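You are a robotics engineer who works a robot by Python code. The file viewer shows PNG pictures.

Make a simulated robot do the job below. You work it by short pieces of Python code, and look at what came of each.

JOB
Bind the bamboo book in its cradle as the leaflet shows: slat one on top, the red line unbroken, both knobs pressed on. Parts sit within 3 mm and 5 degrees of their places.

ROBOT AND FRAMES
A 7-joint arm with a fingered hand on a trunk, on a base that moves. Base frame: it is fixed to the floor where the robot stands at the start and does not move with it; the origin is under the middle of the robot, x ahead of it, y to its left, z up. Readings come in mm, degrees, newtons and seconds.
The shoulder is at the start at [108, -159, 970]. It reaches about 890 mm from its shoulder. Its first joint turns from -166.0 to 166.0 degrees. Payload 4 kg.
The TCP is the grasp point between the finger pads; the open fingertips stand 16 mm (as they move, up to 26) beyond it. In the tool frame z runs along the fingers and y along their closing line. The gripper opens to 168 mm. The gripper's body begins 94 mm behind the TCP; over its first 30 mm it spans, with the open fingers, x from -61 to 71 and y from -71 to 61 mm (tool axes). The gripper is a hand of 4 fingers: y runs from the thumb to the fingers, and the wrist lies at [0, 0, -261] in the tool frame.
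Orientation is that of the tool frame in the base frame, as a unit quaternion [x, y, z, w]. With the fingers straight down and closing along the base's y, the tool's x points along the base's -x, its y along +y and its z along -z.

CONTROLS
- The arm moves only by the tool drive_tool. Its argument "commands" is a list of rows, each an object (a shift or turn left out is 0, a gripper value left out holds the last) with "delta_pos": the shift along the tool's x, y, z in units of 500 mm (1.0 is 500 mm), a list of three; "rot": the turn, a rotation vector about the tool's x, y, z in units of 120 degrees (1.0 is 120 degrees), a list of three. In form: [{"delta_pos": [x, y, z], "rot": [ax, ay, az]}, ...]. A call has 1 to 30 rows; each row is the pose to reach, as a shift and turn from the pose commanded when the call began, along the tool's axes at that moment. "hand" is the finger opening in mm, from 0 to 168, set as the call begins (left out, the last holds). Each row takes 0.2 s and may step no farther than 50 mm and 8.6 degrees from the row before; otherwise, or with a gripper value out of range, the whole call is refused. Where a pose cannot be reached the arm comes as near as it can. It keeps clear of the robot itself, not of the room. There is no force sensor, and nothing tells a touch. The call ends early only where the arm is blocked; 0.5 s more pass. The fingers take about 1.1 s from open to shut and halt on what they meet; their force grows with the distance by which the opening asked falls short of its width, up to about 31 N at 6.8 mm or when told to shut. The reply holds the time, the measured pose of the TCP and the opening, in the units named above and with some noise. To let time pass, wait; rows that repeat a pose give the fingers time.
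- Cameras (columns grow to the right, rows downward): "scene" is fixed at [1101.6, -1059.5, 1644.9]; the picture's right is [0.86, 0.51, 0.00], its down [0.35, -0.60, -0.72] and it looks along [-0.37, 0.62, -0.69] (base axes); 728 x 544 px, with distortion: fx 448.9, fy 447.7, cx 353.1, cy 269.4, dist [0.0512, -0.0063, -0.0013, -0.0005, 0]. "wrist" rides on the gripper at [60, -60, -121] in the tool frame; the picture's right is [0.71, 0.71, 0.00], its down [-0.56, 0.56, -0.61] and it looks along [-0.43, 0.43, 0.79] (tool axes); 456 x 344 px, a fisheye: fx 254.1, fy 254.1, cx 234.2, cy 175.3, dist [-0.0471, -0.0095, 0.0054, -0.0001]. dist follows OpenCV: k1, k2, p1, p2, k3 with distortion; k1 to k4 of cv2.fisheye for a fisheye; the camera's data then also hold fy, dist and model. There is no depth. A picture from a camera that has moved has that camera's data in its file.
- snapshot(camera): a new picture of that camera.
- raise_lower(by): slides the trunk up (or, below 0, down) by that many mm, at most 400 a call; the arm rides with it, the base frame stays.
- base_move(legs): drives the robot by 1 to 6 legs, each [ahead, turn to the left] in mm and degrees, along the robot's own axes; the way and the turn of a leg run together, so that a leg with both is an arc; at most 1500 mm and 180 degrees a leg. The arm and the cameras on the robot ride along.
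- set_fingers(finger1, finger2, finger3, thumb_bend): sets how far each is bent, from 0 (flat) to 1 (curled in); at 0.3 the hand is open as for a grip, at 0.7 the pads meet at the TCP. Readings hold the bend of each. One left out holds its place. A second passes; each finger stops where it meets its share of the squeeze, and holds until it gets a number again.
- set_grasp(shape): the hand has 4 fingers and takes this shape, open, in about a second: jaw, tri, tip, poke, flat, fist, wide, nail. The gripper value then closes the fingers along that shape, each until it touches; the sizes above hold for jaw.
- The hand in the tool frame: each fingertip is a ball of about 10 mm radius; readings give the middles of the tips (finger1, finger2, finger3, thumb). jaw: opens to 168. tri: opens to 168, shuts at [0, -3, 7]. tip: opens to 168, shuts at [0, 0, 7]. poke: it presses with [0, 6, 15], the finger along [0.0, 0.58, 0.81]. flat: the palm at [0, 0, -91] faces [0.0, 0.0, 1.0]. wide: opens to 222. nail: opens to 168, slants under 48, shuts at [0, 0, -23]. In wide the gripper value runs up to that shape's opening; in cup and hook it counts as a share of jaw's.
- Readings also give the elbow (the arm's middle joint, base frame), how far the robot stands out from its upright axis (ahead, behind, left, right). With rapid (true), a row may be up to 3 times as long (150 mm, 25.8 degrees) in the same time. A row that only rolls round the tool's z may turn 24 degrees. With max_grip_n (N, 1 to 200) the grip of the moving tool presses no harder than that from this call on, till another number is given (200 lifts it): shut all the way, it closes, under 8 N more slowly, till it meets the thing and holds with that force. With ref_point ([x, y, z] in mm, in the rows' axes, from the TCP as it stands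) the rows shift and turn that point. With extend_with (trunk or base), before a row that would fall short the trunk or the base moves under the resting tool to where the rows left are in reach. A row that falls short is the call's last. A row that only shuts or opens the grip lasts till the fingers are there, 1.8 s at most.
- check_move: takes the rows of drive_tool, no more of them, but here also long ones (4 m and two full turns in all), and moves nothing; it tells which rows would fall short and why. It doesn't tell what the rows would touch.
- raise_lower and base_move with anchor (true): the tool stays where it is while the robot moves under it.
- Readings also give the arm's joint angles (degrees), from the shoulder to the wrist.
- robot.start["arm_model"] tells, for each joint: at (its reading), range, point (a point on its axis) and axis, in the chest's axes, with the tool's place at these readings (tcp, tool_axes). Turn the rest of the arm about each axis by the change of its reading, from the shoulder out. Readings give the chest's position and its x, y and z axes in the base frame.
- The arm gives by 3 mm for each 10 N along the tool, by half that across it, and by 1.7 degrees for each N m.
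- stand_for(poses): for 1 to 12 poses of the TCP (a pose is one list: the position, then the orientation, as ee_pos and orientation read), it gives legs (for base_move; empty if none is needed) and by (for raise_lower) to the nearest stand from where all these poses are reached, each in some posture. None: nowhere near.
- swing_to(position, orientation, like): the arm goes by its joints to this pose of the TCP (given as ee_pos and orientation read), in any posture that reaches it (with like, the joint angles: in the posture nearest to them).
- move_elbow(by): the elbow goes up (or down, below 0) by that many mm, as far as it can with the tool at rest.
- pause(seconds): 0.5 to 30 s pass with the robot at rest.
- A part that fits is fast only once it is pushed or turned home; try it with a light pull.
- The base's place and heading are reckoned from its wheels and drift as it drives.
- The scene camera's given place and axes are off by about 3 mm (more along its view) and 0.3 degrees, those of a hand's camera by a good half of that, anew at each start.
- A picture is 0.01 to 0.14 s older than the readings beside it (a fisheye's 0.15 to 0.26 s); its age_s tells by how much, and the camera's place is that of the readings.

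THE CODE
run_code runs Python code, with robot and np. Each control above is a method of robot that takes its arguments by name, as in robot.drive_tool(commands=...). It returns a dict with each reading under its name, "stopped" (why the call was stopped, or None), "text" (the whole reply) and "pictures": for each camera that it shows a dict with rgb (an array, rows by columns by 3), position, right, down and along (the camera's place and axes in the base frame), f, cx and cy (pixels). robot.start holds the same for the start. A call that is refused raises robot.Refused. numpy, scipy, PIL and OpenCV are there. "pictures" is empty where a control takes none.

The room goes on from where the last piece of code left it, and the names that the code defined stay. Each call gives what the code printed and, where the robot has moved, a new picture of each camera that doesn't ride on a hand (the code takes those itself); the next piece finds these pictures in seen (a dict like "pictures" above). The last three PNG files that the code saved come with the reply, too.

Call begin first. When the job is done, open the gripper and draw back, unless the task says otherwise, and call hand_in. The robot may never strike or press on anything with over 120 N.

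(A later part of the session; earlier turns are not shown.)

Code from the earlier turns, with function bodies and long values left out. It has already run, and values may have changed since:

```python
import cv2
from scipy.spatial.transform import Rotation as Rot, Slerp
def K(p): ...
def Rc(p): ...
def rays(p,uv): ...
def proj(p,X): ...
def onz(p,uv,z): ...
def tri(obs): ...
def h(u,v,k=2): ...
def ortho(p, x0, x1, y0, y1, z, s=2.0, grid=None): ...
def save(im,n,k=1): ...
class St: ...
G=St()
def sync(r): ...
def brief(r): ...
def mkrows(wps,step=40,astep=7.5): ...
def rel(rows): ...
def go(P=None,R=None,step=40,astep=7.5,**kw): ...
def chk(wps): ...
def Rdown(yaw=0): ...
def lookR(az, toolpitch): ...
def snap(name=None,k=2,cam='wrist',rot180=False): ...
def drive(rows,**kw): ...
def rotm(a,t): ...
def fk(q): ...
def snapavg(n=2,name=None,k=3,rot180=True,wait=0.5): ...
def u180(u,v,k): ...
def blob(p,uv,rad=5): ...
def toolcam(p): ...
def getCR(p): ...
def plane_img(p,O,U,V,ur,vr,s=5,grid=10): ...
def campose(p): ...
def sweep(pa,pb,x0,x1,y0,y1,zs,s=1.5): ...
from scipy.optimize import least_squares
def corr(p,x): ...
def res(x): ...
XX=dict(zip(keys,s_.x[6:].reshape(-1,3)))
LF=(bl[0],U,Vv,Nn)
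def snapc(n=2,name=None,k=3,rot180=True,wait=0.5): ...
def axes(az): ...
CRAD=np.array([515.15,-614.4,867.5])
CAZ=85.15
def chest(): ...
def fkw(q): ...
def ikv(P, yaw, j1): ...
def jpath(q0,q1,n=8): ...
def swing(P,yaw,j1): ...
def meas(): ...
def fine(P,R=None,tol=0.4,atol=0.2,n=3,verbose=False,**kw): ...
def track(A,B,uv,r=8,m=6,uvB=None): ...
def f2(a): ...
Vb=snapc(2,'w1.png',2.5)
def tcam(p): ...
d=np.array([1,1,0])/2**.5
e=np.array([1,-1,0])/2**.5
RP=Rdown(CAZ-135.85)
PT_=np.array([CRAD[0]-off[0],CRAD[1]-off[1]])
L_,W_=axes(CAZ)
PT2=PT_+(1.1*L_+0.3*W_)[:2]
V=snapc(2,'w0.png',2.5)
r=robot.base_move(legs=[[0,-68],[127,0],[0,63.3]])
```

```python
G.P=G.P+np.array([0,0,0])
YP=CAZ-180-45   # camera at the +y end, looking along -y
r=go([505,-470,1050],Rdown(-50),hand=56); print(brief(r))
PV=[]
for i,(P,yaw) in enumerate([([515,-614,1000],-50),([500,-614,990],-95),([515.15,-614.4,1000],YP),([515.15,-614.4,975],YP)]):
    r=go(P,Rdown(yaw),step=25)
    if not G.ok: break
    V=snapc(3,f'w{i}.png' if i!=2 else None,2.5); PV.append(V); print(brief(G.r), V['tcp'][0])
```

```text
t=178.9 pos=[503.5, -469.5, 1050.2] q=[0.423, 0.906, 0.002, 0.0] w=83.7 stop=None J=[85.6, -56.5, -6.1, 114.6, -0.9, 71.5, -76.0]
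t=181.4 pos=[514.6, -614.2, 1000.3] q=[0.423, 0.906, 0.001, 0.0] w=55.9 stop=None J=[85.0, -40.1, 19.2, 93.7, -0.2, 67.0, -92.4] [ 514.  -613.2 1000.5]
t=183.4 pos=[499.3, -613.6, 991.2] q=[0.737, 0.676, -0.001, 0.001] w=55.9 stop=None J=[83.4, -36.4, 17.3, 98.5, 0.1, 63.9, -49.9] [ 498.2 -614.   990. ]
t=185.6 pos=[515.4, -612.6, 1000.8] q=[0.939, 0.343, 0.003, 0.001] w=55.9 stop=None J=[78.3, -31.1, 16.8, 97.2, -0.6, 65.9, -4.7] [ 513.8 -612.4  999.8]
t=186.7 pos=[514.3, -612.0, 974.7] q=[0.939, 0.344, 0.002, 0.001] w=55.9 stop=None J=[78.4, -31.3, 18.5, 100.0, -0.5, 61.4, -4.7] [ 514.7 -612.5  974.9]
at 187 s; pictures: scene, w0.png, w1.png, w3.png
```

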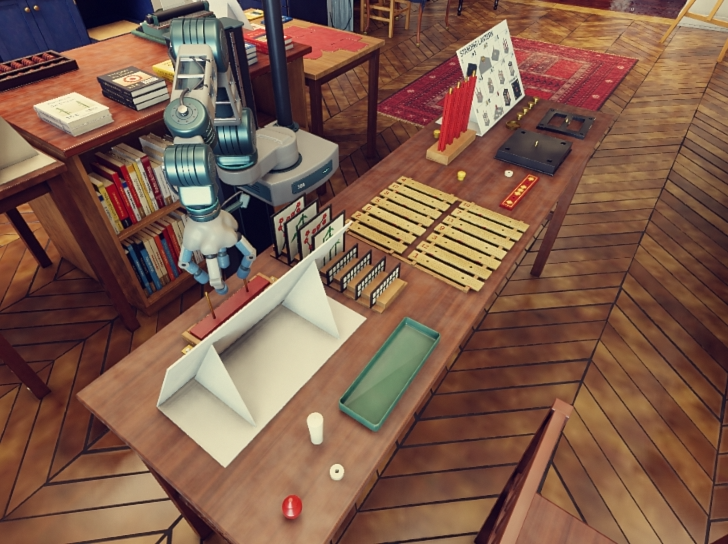

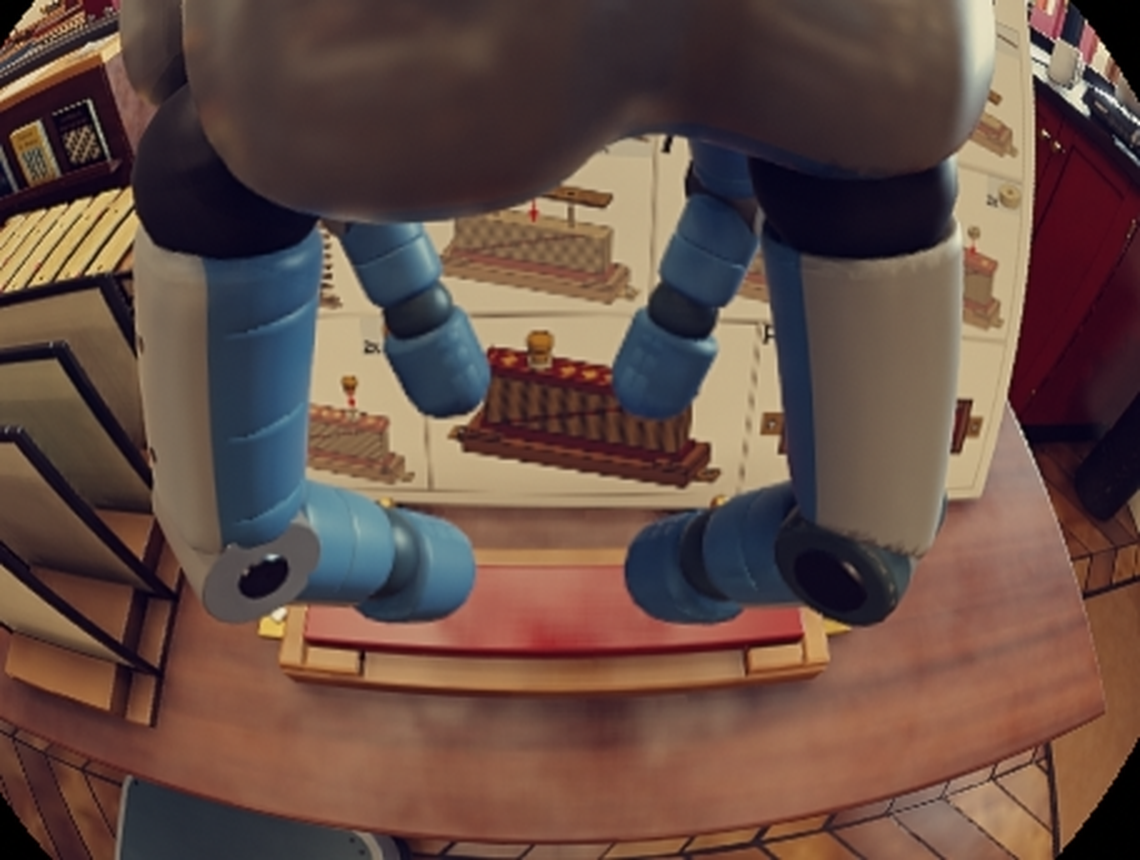

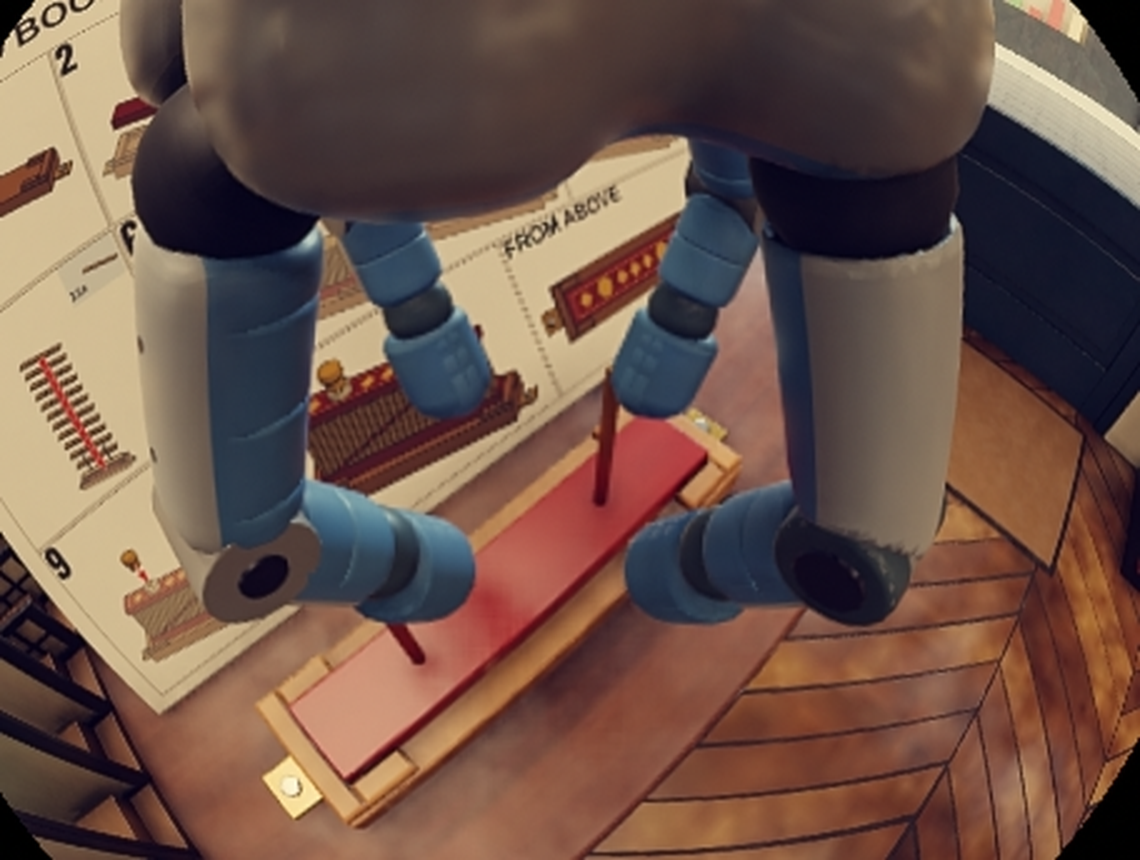

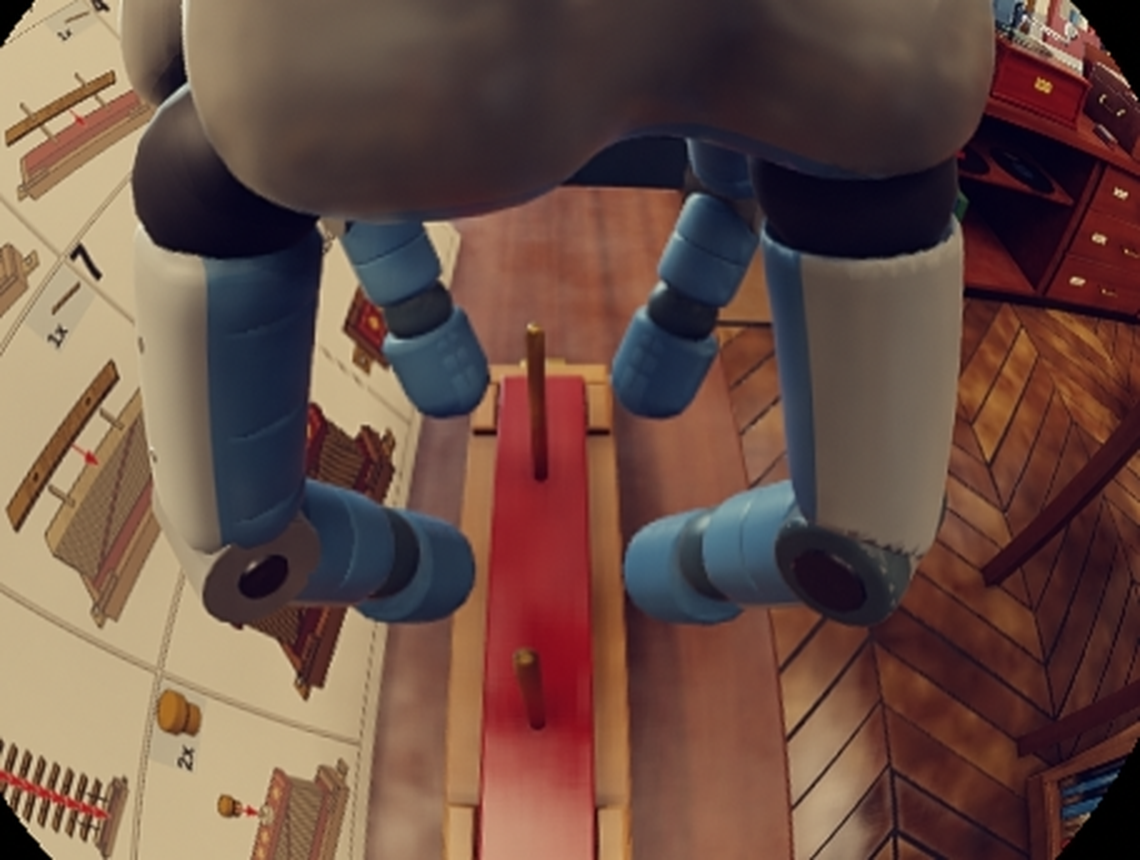

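```python
PV2=[]
go([520,-614,985],hand=150)
for i,(P,yaw) in enumerate([([520,-614,985],-50),([510,-590,985],-95)]):
    r=go(P,Rdown(yaw),step=25)
    if not G.ok: break
    V=snapc(3,None); PV2.append(V); print(brief(G.r), V['tcp'][0])
L_,W_=axes(CAZ)
def pinview(V,X,zr=(-12,90),s=8,w=14):
    d=np.array(X)-V['position']; d[2]=0; d/=np.linalg.norm(d); U=np.array([d[1],-d[0],0])
    return plane_img(V,X,U,[0,0,-1],(-w,w),zr,s,5),U
PA=np.array([523.5,-564.5,961.5]); PB=np.array([515,-664,961.5])
ims=[];Us=[]
for X in (PA,PB):
    for V in PV2+PV[2:]:
        im,U=pinview(V,X,s=7,w=13); ims.append(im); Us.append(U); print(f2(U))
save(np.hstack(ims),'o.png')
```

```text
t=190.7 pos=[518.9, -612.4, 985.0] q=[0.422, 0.907, 0.002, 0.0] w=150.3 stop=None J=[84.5, -40.1, 20.7, 94.6, -0.4, 64.8, -91.9] [ 519.7 -612.7  984.7]
t=192.8 pos=[509.4, -588.7, 985.0] q=[0.738, 0.675, -0.001, 0.003] w=150.3 stop=None J=[82.6, -38.8, 14.5, 103.4, 0.1, 61.9, -46.5] [ 508.7 -588.   985.8]
[0.43, -0.9, 0.0]
[-0.51, -0.86, 0.0]
[-0.99, -0.11, 0.0]
[-1.0, -0.09, 0.0]
[-0.58, -0.81, 0.0]
[-0.92, -0.4, 0.0]
[-1.0, 0.03, 0.0]
[-1.0, 0.04, 0.0]
at 193 s; pictures: scene, o.png
```

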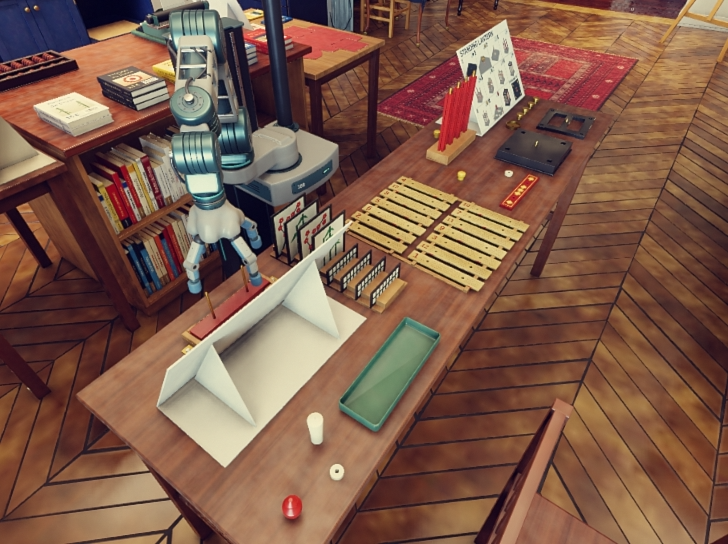

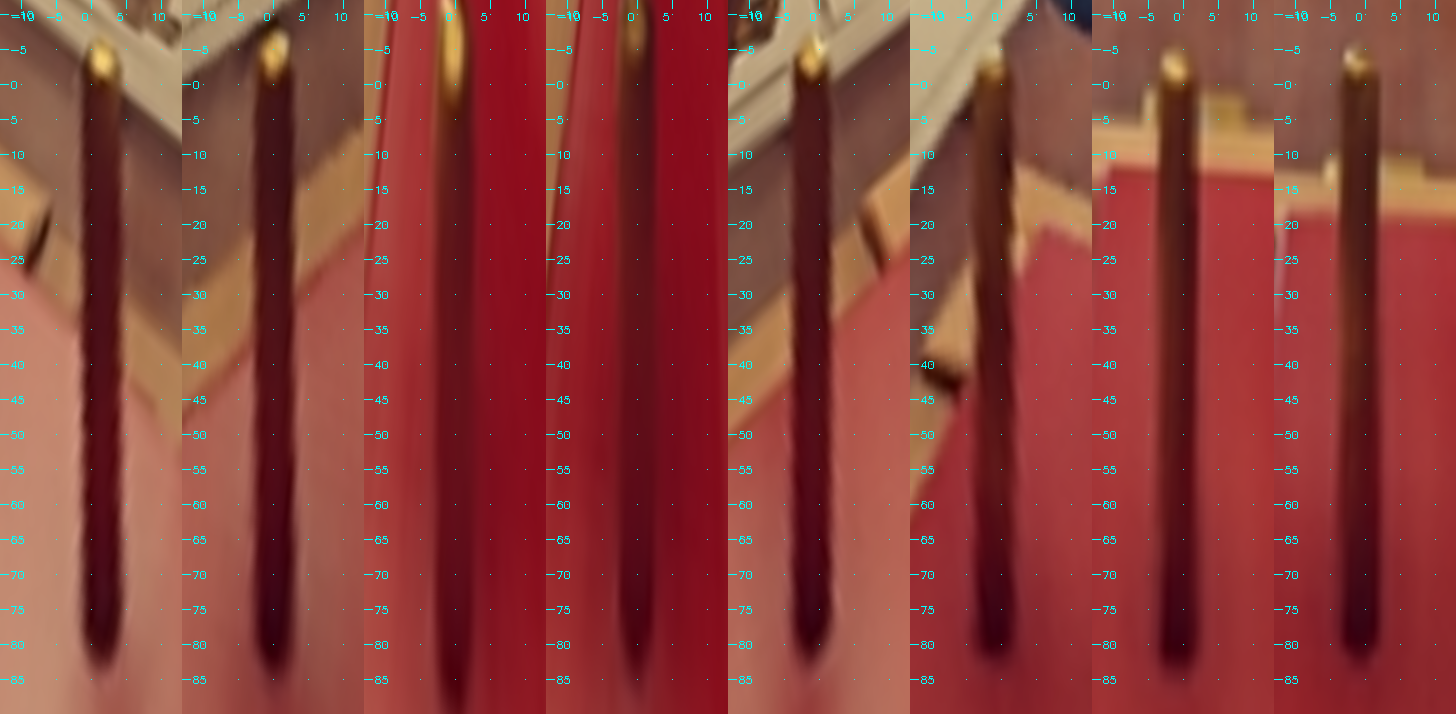

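```python
def pinoff(V,X,z0=8,z1=70):
    d=np.array(X)-V['position']; d[2]=0; d/=np.linalg.norm(d); U=np.array([d[1],-d[0],0])
    im=plane_img(V,X,U,[0,0,-1],(-7,7),(z0,z1),10,None).astype(float)[...,0]
    pr=im.mean(0); g=np.gradient(pr); us=np.arange(-7,7,0.1)[:len(pr)]
    def cen(w):
        w=np.clip(w-0.5*w.max(),0,None); return (w*us).sum()/w.sum()
    l=cen(-g*(us<1.5)); r_=cen(g*(us>-1.5)); return U[:2],(l+r_)/2,r_-l
for X in (PA,PB):
    A=[];b=[]
    for V in PV2+PV[2:]:
        U,o,w=pinoff(V,X); A.append(U); b.append(o); print(f2(U),f2(o),f2(w))
    s1=np.linalg.lstsq(np.array(A),np.array(b),rcond=None)[0]; print('->',X[:2]+s1,f2(np.array(A)@s1-b))
def pv2pix(V,X,u,v):
    d=np.array(X)-V['position']; d[2]=0; d/=np.linalg.norm(d); U=np.array([d[1],-d[0],0]); return proj(V,X+U*u-np.array([0,0,v]))[0]
Vs=PV2+PV[2:]
print('tipA',tri([(V,pv2pix(V,PA,u,v)) for V,(u,v) in zip(Vs,[(1.5,-3.5),(0.2,-4),(-0.4,-6),(-0.2,-7)])]))
print('tipB',tri([(V,pv2pix(V,PB,u,v)) for V,(u,v) in zip(Vs,[(-1.1,-3.7),(-1,-2.8),(-1,-2.5),(-.9,-3)])]))
```

```text
[0.43, -0.9] 1.45 5.57
[-0.51, -0.86] 0.13 5.67
[-0.99, -0.11] -0.11 5.53
[-1.0, -0.09] -0.03 5.18
-> [ 523.9 -565.5] [-0.42, 0.49, -0.17, -0.27]
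[-0.58, -0.81] -1.08 5.55
[-0.92, -0.4] -1.0 5.54
[-1.0, 0.03] -0.78 5.64
[-1.0, 0.04] -0.9 5.59
-> [ 515.8 -663.3] [0.03, -0.05, -0.05, 0.08]
tipA (array([ 524. , -565.4,  964.5]), [0.51, 0.4, 0.21, 0.34])
tipB (array([ 515.9, -663.4,  964.8]), [0.09, 0.22, 0.11, 0.26])
at 193 s; pictures: none, as the robot has not moved
```

```python
PC=np.array([519.85,-614.4]); PAZ=85.25; YP=PAZ-225
REF=[]
go([*PC,1000],Rdown(YP),hand=56,step=25)
for z in (990,980,974,984,977):
    go([*PC,z],Rdown(YP),step=15); V=snapc(3); REF.append(V); print(z,f2(V['tcp'][0]-G.P),f2(V['ee'][0]-G.P),f2(np.degrees((V['tcp'][1]*G.R.inv()).as_rotvec())))
ims=[]
for V in REF:
    q=tcam(V); zt=G.P[2]*0+V['cmd'][0][2]-962.5
    ims.append(np.vstack([plane_img(q,e*s1+[0,0,zt],d,-e,(-9,9),(-9,9),14,2) for s1 in (50,-50)]))
save(np.hstack(ims),'o.png')
```

```text
990 [-1.54, 1.58, 0.78] [-1.15, 1.0, 1.0] [0.03, 0.12, 0.13]
980 [-1.24, 0.73, 0.02] [-0.85, -0.3, 0.8] [0.05, 0.0, 0.17]
974 [0.49, 1.06, -1.48] [0.25, 1.9, 0.7] [0.07, 0.13, 0.16]
984 [0.39, 2.0, -0.39] [1.65, 0.4, 1.7] [-0.01, -0.01, 0.17]
977 [-1.23, 1.49, -1.08] [0.15, -0.1, 1.2] [0.13, 0.06, 0.11]
at 200 s; pictures: scene, o.png
```

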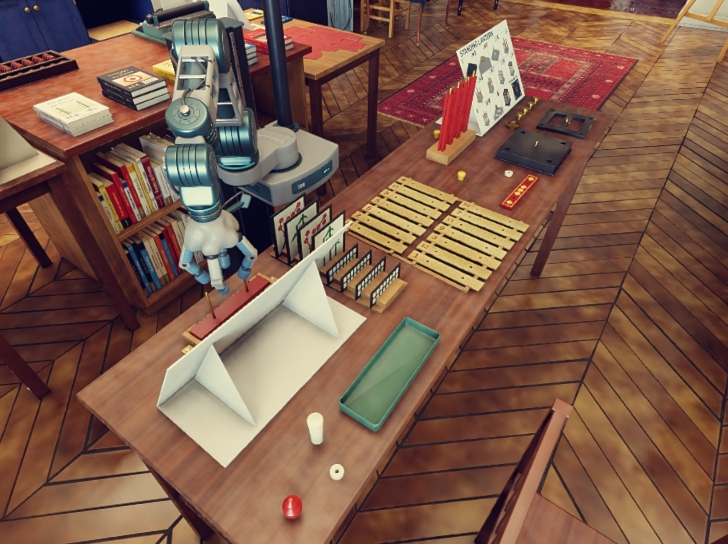

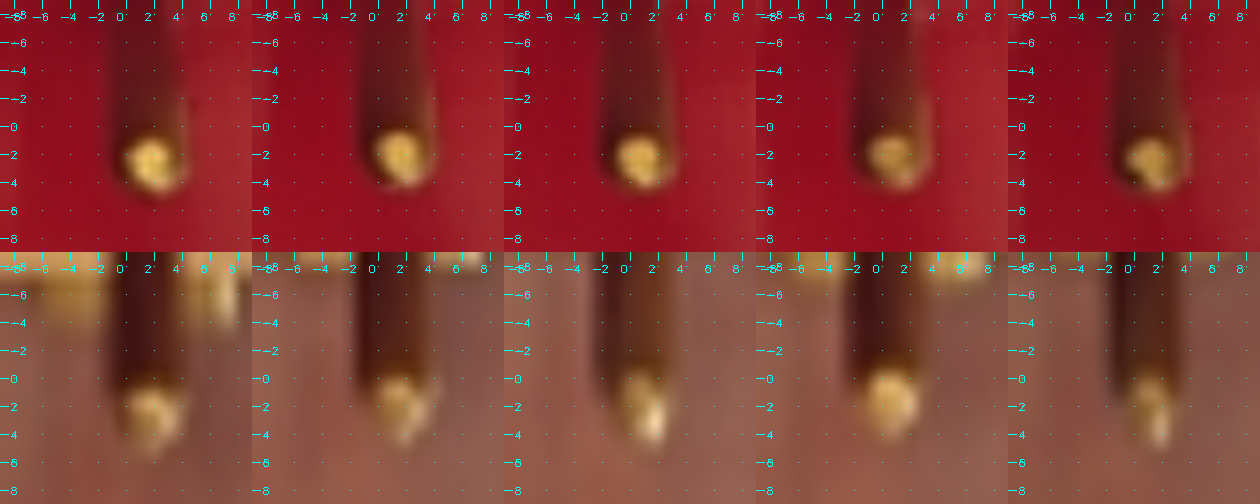

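```python
def gray(p): return p['rgb'].astype(np.float32).mean(2)
def mk_landmarks(V,boxes,drift=np.array([4.5,0,0])):
    g=gray(V); out=[]
    m=np.zeros(g.shape,np.uint8)
    for kind,(u0,v0,u1,v1) in boxes:
        m[:]=0; a=u180(u1,v1,2.5); b=u180(u0,v0,2.5); m[int(a[1]):int(b[1]),int(a[0]):int(b[0])]=255
        c=cv2.goodFeaturesToTrack(cv2.GaussianBlur(g,(0,0),1),25,0.05,9,mask=m,blockSize=9)
        if c is None: continue
        for uv in c[:,0]:
            uv=np.round(uv); dr=rays(V,[uv])[0]; o=V['position']
            if kind=='leaf': t=((LF[0]+drift-o)@LF[3])/(dr@LF[3])
            else: t=min((0-o[2])/dr[2],2500) if dr[2]<0 else 2500
            X=o+dr*t; P,R=V['tcp']; out.append((uv,rays(tcam(V),[uv])[0]*t+tcam(V)['position'],kind))
    return out
RV=REF[4]
LM=mk_landmarks(RV,[('leaf',(30,250,105,560)),('leaf',(60,660,350,815)),('leaf',(30,90,95,240)),('far',(995,200,1105,480)),('far',(840,660,1040,800)),('far',(985,480,1105,660))])
print(len(LM),sum(k=='leaf' for _,_,k in LM))
def relpose(V,ref=None,lm=None,r=7,init=None):
    # returns (Rm,t): X_tool_now = Rm@X_tool_ref + t
    ref=RV if ref is None else ref; lm=LM if lm is None else lm
    q=tcam(V); X=np.array([l[1] for l in lm])
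    (P0,R0_),(P1,R1_)=ref['tcp'],V['tcp']
    x=np.r_[np.degrees((R1_.inv()*R0_).as_rotvec()),R1_.inv().apply(P0-P1)]
    tf=lambda x,X: Rot.from_rotvec(np.radians(x[:3])).apply(X)+x[3:]
    ga,gb=gray(ref),gray(V); qa=tcam(ref); obs=[];idx=[]
    for i,(uv,Xi,k) in enumerate(lm):
        # warp current picture to the reference patch using the predicted pose
        U,W=np.meshgrid(np.arange(-r-4,r+5),np.arange(-r-4,r+5)); pts=np.stack([U.ravel()+uv[0],W.ravel()+uv[1]],1)
        dr=rays(qa,pts); o=qa['position']; n=R0_.inv().apply(LF[3]) if k=='leaf' else rays(qa,[uv])[0]
        XP=o+dr*(((Xi-o)@n)/(dr@n))[:,None]; m=proj(q,tf(x,XP)).reshape(U.shape+(2,)).astype(np.float32)
        if m.min()<0 or m[...,0].max()>455 or m[...,1].max()>343: continue
        b=cv2.remap(gb,m[...,0],m[...,1],cv2.INTER_CUBIC); u,v=int(uv[0]),int(uv[1]); a=ga[v-r:v+r+1,u-r:u+r+1]
        c=cv2.matchTemplate(b,a,cv2.TM_CCOEFF_NORMED); j,i2=np.unravel_index(c.argmax(),c.shape)
        if c.max()<0.75: continue
        M=np.array([[1,0,i2],[0,1,j]],np.float32)
        try: cc,M=cv2.findTransformECC(a,b,M,cv2.MOTION_TRANSLATION,(3,30,1e-4),None,3)
        except Exception: continue
        dr=rays(qa,[uv+M[:,2]-4])[0]; Xq=o+dr*(((Xi-o)@n)/(dr@n)); obs.append(proj(q,tf(x,Xq))[0]); idx.append(i)
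    obs=np.array(obs); Xs=X[idx]; x0=x.copy()
    f=lambda x: np.r_[(proj(q,tf(x,Xs))-obs).ravel(),(x-x0)*np.array([.5,.5,.5,.1,.1,.1])]
    s1=least_squares(f,x,loss='soft_l1',f_scale=0.2); x=s1.x
    return Rot.from_rotvec(np.radians(x[:3])),x[3:],len(idx),np.median(np.abs(s1.fun))
seenpin=[((1.6,2.5),(1.7,2.9)),((1.5,2.0),(1.5,2.1)),((0.6,2.2),(0.8,2.2)),((0.5,1.9),(0.5,1.8)),((1.1,2.3),(1.2,2.4))]
PINS_REF=[]
for V,sp in zip(REF,seenpin):
    R_,t_,n_,m_=relpose(V); zt=V['cmd'][0][2]-962.5; q=tcam(V); out=[]
    zt2=(R_.apply([0,0,14.5])+t_)[2]
    for s1,(a,b) in zip((50,-50),sp):
        X=e*s1+np.array([0,0,zt])+d*a-e*b; X=onz(q,proj(q,X),zt2)[0]; X=R_.inv().apply(X-t_); out.append(X)
    PINS_REF.append(out); print(n_,f2(m_),f2(t_),f2(np.degrees(R_.as_rotvec())),[f2([X@d,X@e,X[2]]) for X in out])
PINS_REF=np.mean(PINS_REF,0); print(PINS_REF)
```

```text
78 31
78 0.07 [0.45, 0.43, 12.9] [0.0, 0.0, -0.02] [[0.99, 47.5, 14.5], [1.06, -52.83, 14.5]]
78 0.06 [0.66, -0.2, 2.72] [0.01, 0.01, -0.01] [[1.18, 47.47, 14.51], [1.16, -52.43, 14.49]]
78 0.08 [-0.23, -0.41, -2.99] [-0.05, -0.0, 0.0] [[1.04, 47.68, 14.47], [1.24, -52.33, 14.53]]
78 0.05 [-0.14, -0.52, 7.7] [0.01, -0.01, 0.01] [[0.97, 47.65, 14.5], [0.99, -52.74, 14.5]]
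78 0.03 [-0.0, 0.03, 0.03] [0.01, 0.0, -0.0] [[1.09, 47.71, 14.51], [1.18, -52.41, 14.49]]
[[ 34.4 -32.9  14.5]
 [-36.4  38.   14.5]]
at 200 s; pictures: none, as the robot has not moved
```

```python
def hole_at(q,X,sr=9,s=5):
    # dark disc nearest X on the plane z=X[2] of q's frame
    im=plane_img(q,X,[1,0,0],[0,1,0],(-sr-7,sr+7),(-sr-7,sr+7),s,None).astype(np.float32)[...,:2].mean(2)
    n=int(6*s); Y,X_=np.mgrid[-n:n+1,-n:n+1]/s; rr=np.hypot(X_,Y); T=np.clip(rr-3.0,0,1).astype(np.float32)
    c=cv2.matchTemplate(im,T,cv2.TM_CCOEFF_NORMED); j,i=np.unravel_index(c.argmax(),c.shape); cy,cx=j+n,i+n
    YY,XX_=np.mgrid[:im.shape[0],:im.shape[1]]
    for it in range(3):
        rr=np.hypot(XX_-cx,YY-cy)/s; bg=np.median(im[(rr>4.8)&(rr<6)]); lo=np.percentile(im[rr<3],20)
        w=np.clip((bg-im)/(bg-lo+1e-6),0,1); w=np.clip((w-0.3)/0.4,0,1)*(rr<5)
        cx,cy=(w*XX_).sum()/w.sum(),(w*YY).sum()/w.sum()
    return np.array([X[0]+cx/s-sr-7,X[1]+cy/s-sr-7,X[2]]),float(c.max()),2*np.sqrt(w.sum()/np.pi)/s
def holes_tool(V,zt,c=(0,0),sr=9):
    q=tcam(V); out=[];sc=[]
    for s1 in (50,-50):
        X,cc,dia=hole_at(q,e*s1+np.array([c[0],c[1],zt]),sr); out.append(X); sc.append((round(cc,2),round(dia,1)))
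    out=np.array(out); o=q['position']; k=100/np.linalg.norm(out[0]-out[1]); o2=o+(out-o)*k
    return out,o2,sc
def de(X): return [f2([x@d,x@e,x[2]]) for x in np.atleast_2d(X)]
SL={n:(XX[n,0]+XX[n,1])[:2]/2 for n in range(1,15) if (n,0) in XX and (n,1) in XX}
for n in range(1,15):
    if n not in SL: SL[n]=XX[n,0][:2]+50*np.array([np.cos(np.radians(-6.8)),np.sin(np.radians(-6.8))])
print(SL)
r=drive(mkrows([([*PC,1000],None),([515,-560,1045],None),([530,-380,1050],Rdown(-90)),([660,-190,1040],Rdown(-51.8)),([662,-205,960],None)],35,7.5)); print(brief(r))
go([663,-208,905],step=25)
V=snapc(2,'w0.png',2.5); print(brief(G.r),V['tcp'][0]-G.P)
o1,o2,sc=holes_tool(V,G.P[2]-862); print(de(o1),de(o2),sc)
```

```text
{1: array([ 878.9, -239.1]), 2: array([ 663.3, -164.8]), 4: array([692.8,  67.8]), 5: array([675.2, -72.1]), 6: array([ 672.2, -118.9]), 8: array([679.9, -25.4]), 12: array([ 882.9, -192.3]), 13: array([686.4,  21.2]), 14: array([ 659.4, -211.4]), 3: array([ 890.5, -146.1]), 7: array([906.5,  -6.1]), 9: array([892.6, -97.8]), 10: array([912. ,  40.7]), 11: array([897.9, -51.9])}
t=204.6 pos=[660.3, -203.5, 960.8] q=[0.438, 0.899, -0.001, -0.001] w=56.4 stop=None J=[45.1, -65.1, 0.4, 126.7, 0.1, 53.1, -26.0]
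t=206.1 pos=[662.4, -207.6, 906.8] q=[0.438, 0.899, 0.0, 0.0] w=56.4 stop=None J=[48.8, -68.7, 9.8, 128.2, 0.1, 42.1, -26.0] [0.5 0.5 1.4]
[[-5.93, 44.45, 43.0], [-4.94, -54.67, 43.0]] [[-5.97, 44.09, 44.45], [-4.97, -55.9, 44.45]] [(0.96, np.float32(7.1)), (0.97, np.float32(6.6))]
at 206 s; pictures: scene, w0.png
```

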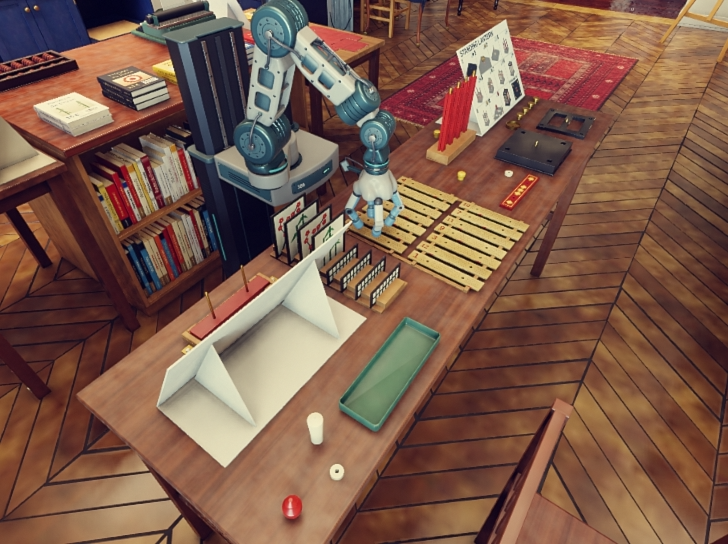

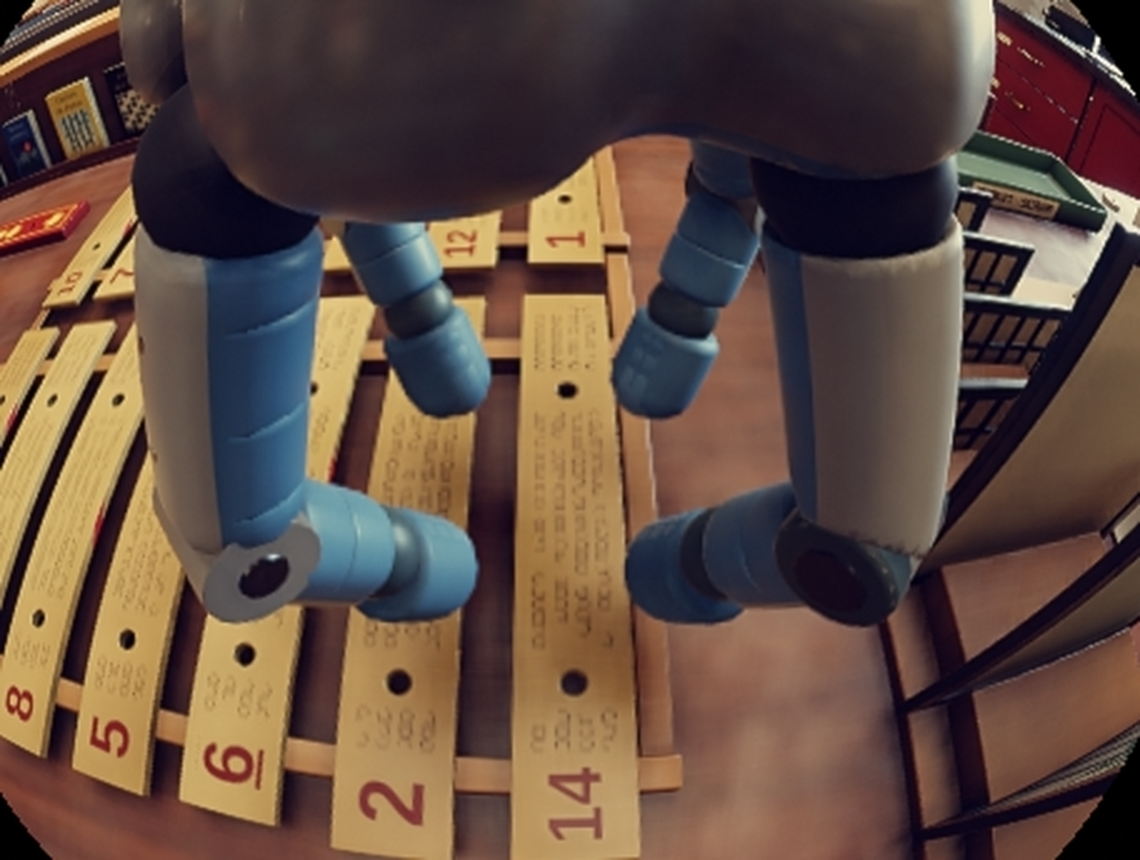

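```python
def slat_from(V,o2):
    P,R=V['cmd']; W=P+R.apply(o2); c=W.mean(0); dv=W[1]-W[0]; return c,np.degrees(np.arctan2(dv[1],dv[0]))
c14,az14=slat_from(V,o2); print(c14,az14); Va=V
go([668,-150,905],step=25); Vb=snapc(2)
La,Wa=axes(az14); ca=Va['tcp'][0]+Va['tcp'][1].apply(o2.mean(0)); ca[2]=862
ims=[]
for z in (862,858,854,850):
    ims.append(np.vstack([plane_img(V_,[ca[0],ca[1],z],Wa,-La,(5,45),(35,90),8,5) for V_ in (Va,Vb)]))
save(np.hstack(ims),'o.png'); save(Vb['rgb'][::-1,::-1].copy(),'w0.png',2.5)
```

```text
[ 668.2 -214.1  860.5] -6.226629434934992
at 208 s; pictures: scene, o.png, w0.png
```

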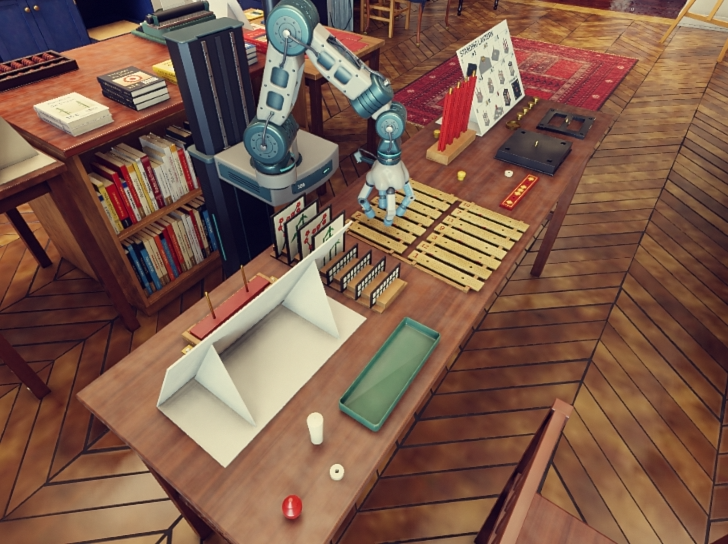

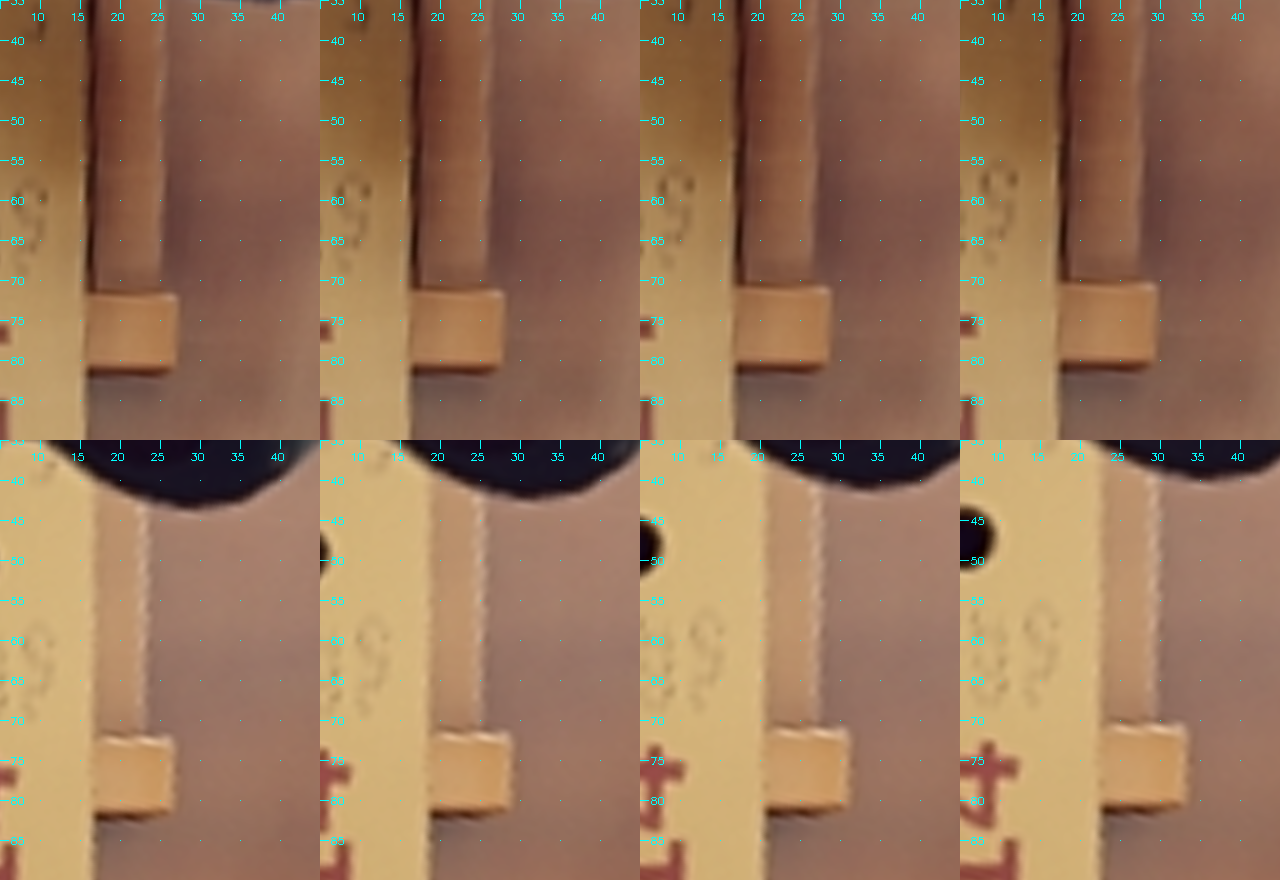

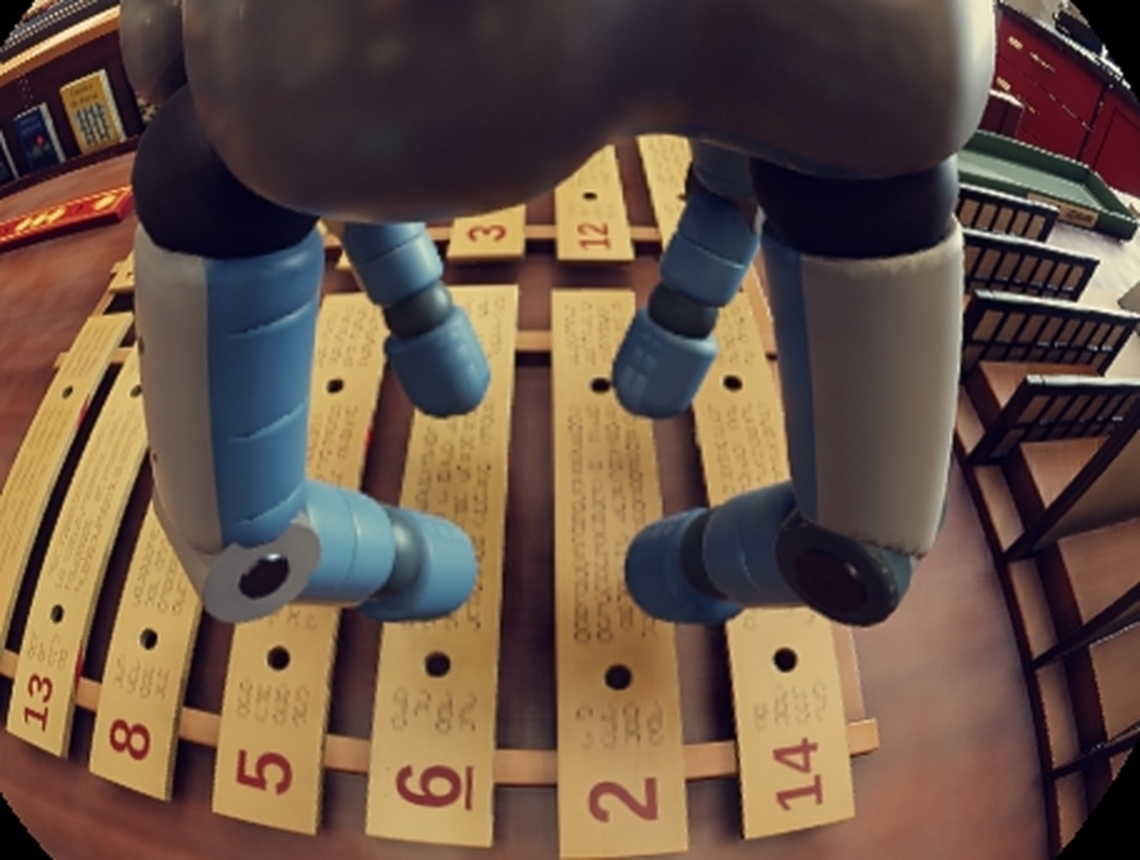

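```python
R14=Rdown(az14-45)
go([*c14[:2],890],R14,hand=47,step=25)
V=snapc(2); o1,o2,sc=holes_tool(V,G.P[2]-860.5); print(de(o2),sc); c14,az14=slat_from(V,o2); print(c14,az14,G.r['width'],V['tips'])
R14=Rdown(az14-45)
go([*c14[:2],c14[2]+18],R14,step=8); go([*c14[:2],c14[2]+13.8],R14,step=3)
V=snapc(2,'w0.png',2.5); o1,o2,sc=holes_tool(V,13.8); print(de(o2),sc,V['tcp'][0]-G.P,V['ee'][0]-G.P)
go(hand=73)
V=snapc(2,'w1.png',2.5); o1,o2,sc=holes_tool(V,13.8); print(de(o2),sc,V['tcp'][0]-G.P,V['tips'])
```

```text
[[1.64, 48.96, 27.69], [1.73, -51.04, 27.69]] [(0.94, np.float32(7.4)), (0.97, np.float32(6.8))]
[ 669.4 -212.6  862.3] -6.175009144553902 46.6 [[ 32.1  -0.3   7.1]
 [  0.4  33.2   7. ]
 [-33.1  -0.6   7.2]
 [  0.  -33.2   6.9]]
[[-1.5, 50.67, 15.31], [-1.36, -49.33, 15.31]] [(0.94, np.float32(7.3)), (0.97, np.float32(6.7))] [-1.9  0.6  0.1] [-0.3  0.1  1.6]
[[-1.84, 50.82, 14.6], [-1.67, -49.18, 14.6]] [(0.97, np.float32(7.3)), (0.97, np.float32(6.8))] [-1.9  1.  -0.3] [[ 45.4   0.3   7.1]
 [  0.6  46.3   7.2]
 [-46.4  -0.3   7.5]
 [  0.2 -44.7   7.1]]
at 213 s; pictures: scene, w0.png, w1.png
```

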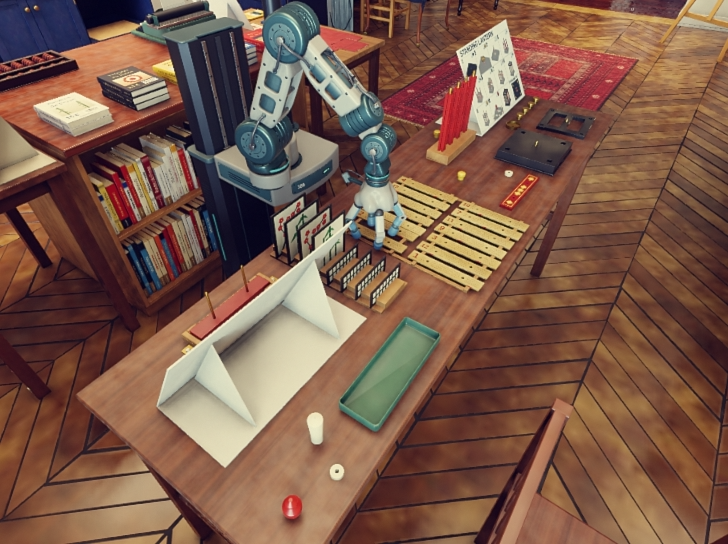

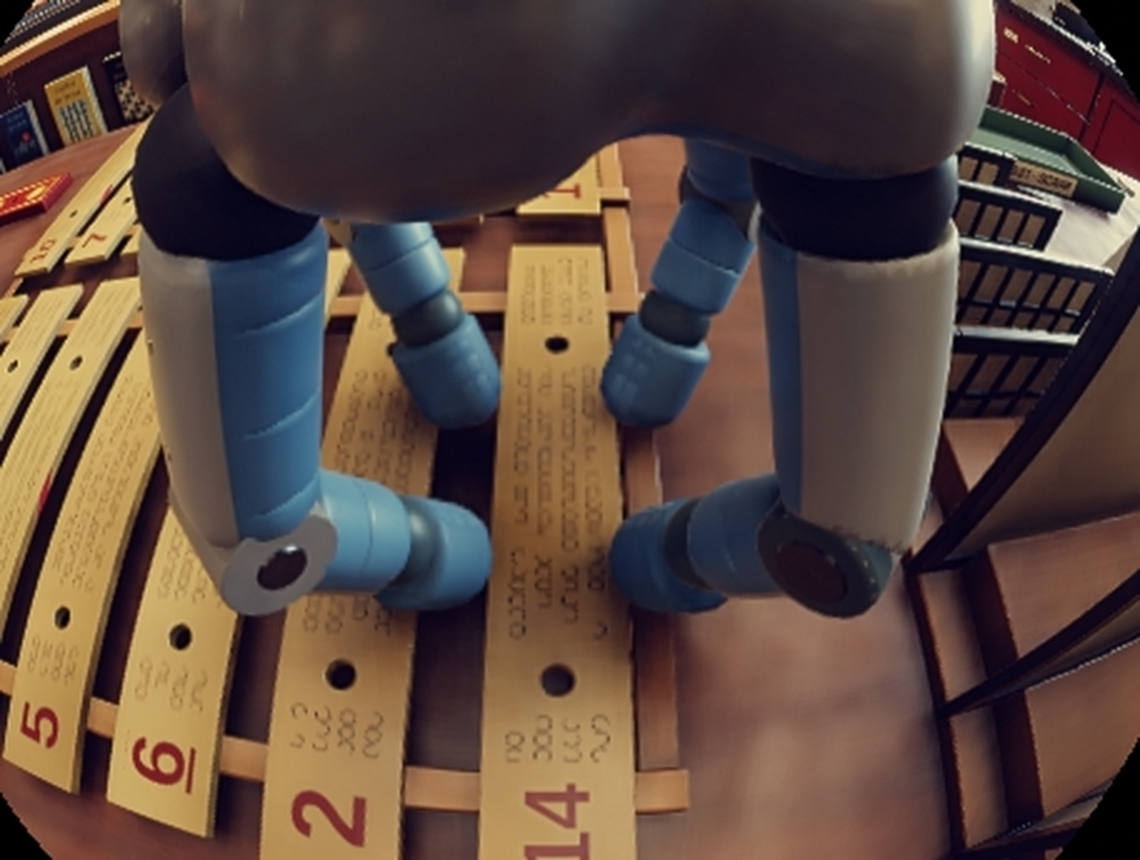

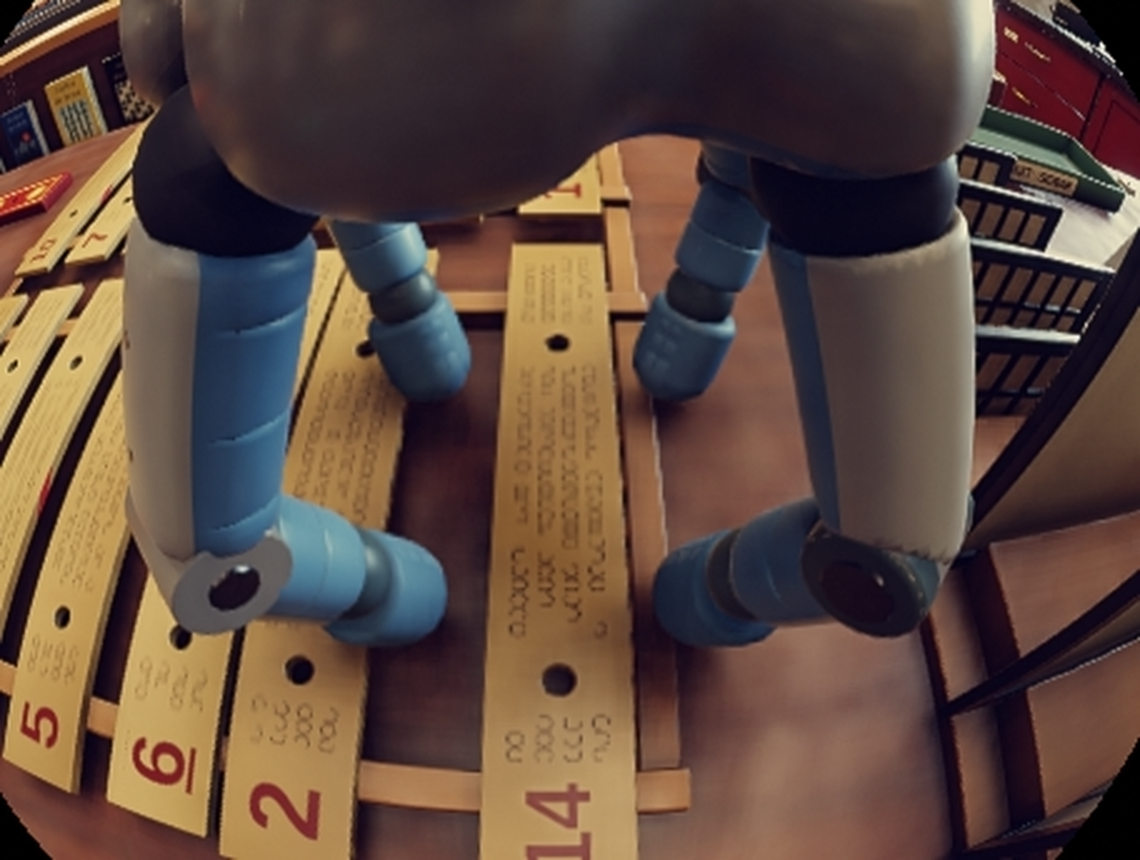

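```python
def tmove(dd=0,de_=0,dz=0,dyaw=0,**kw):
    # shift along tool d, e (horizontal), world z up, and yaw
    v=G.R.apply(d*dd+e*de_); v[2]=0
    return go(G.P+v+[0,0,dz],Rot.from_euler('z',dyaw,degrees=True)*G.R,**kw)
go(hand=62)
tmove(-1.2,0.5,0)
tmove(0,0,-5.8,step=3)
V=snapc(2,'w0.png',2.5); o1,o2,sc=holes_tool(V,9); print(de(o2),sc,V['tcp'][0]-G.P,V['tips'])
r=go(hand=0,max_grip_n=8); print(r['width'],r['fingertips'])
V=snapc(2); o1,o2,sc=holes_tool(V,9); print(de(o2),sc)
tmove(0,0,20,step=7)
V=snapc(2,'w1.png',2.5); o1,o2,sc=holes_tool(V,9); print(de(o2),sc,G.r['width'])
```

```text
[[-0.55, 50.41, 10.37], [-0.46, -49.59, 10.37]] [(0.96, np.float32(7.3)), (0.98, np.float32(6.7))] [-1.5  0.4  1.7] [[ 41.3  -0.2   6.6]
 [ -0.5  40.2   7.7]
 [-41.2  -0.3   7.9]
 [  0.2 -39.8   7. ]]
50.2 [[34.1, -0.5, 7.9], [0.0, 34.6, 7.2], [-35.6, 0.8, 6.8], [0.1, -36.6, 6.9]]
[[-0.19, 50.49, 10.6], [-0.38, -49.51, 10.6]] [(0.95, np.float32(7.2)), (0.98, np.float32(6.9))]
[[-0.86, 50.59, 15.34], [-0.65, -49.41, 15.34]] [(0.95, np.float32(6.9)), (0.97, np.float32(6.4))] 43.5
at 218 s; pictures: scene, w0.png, w1.png
```

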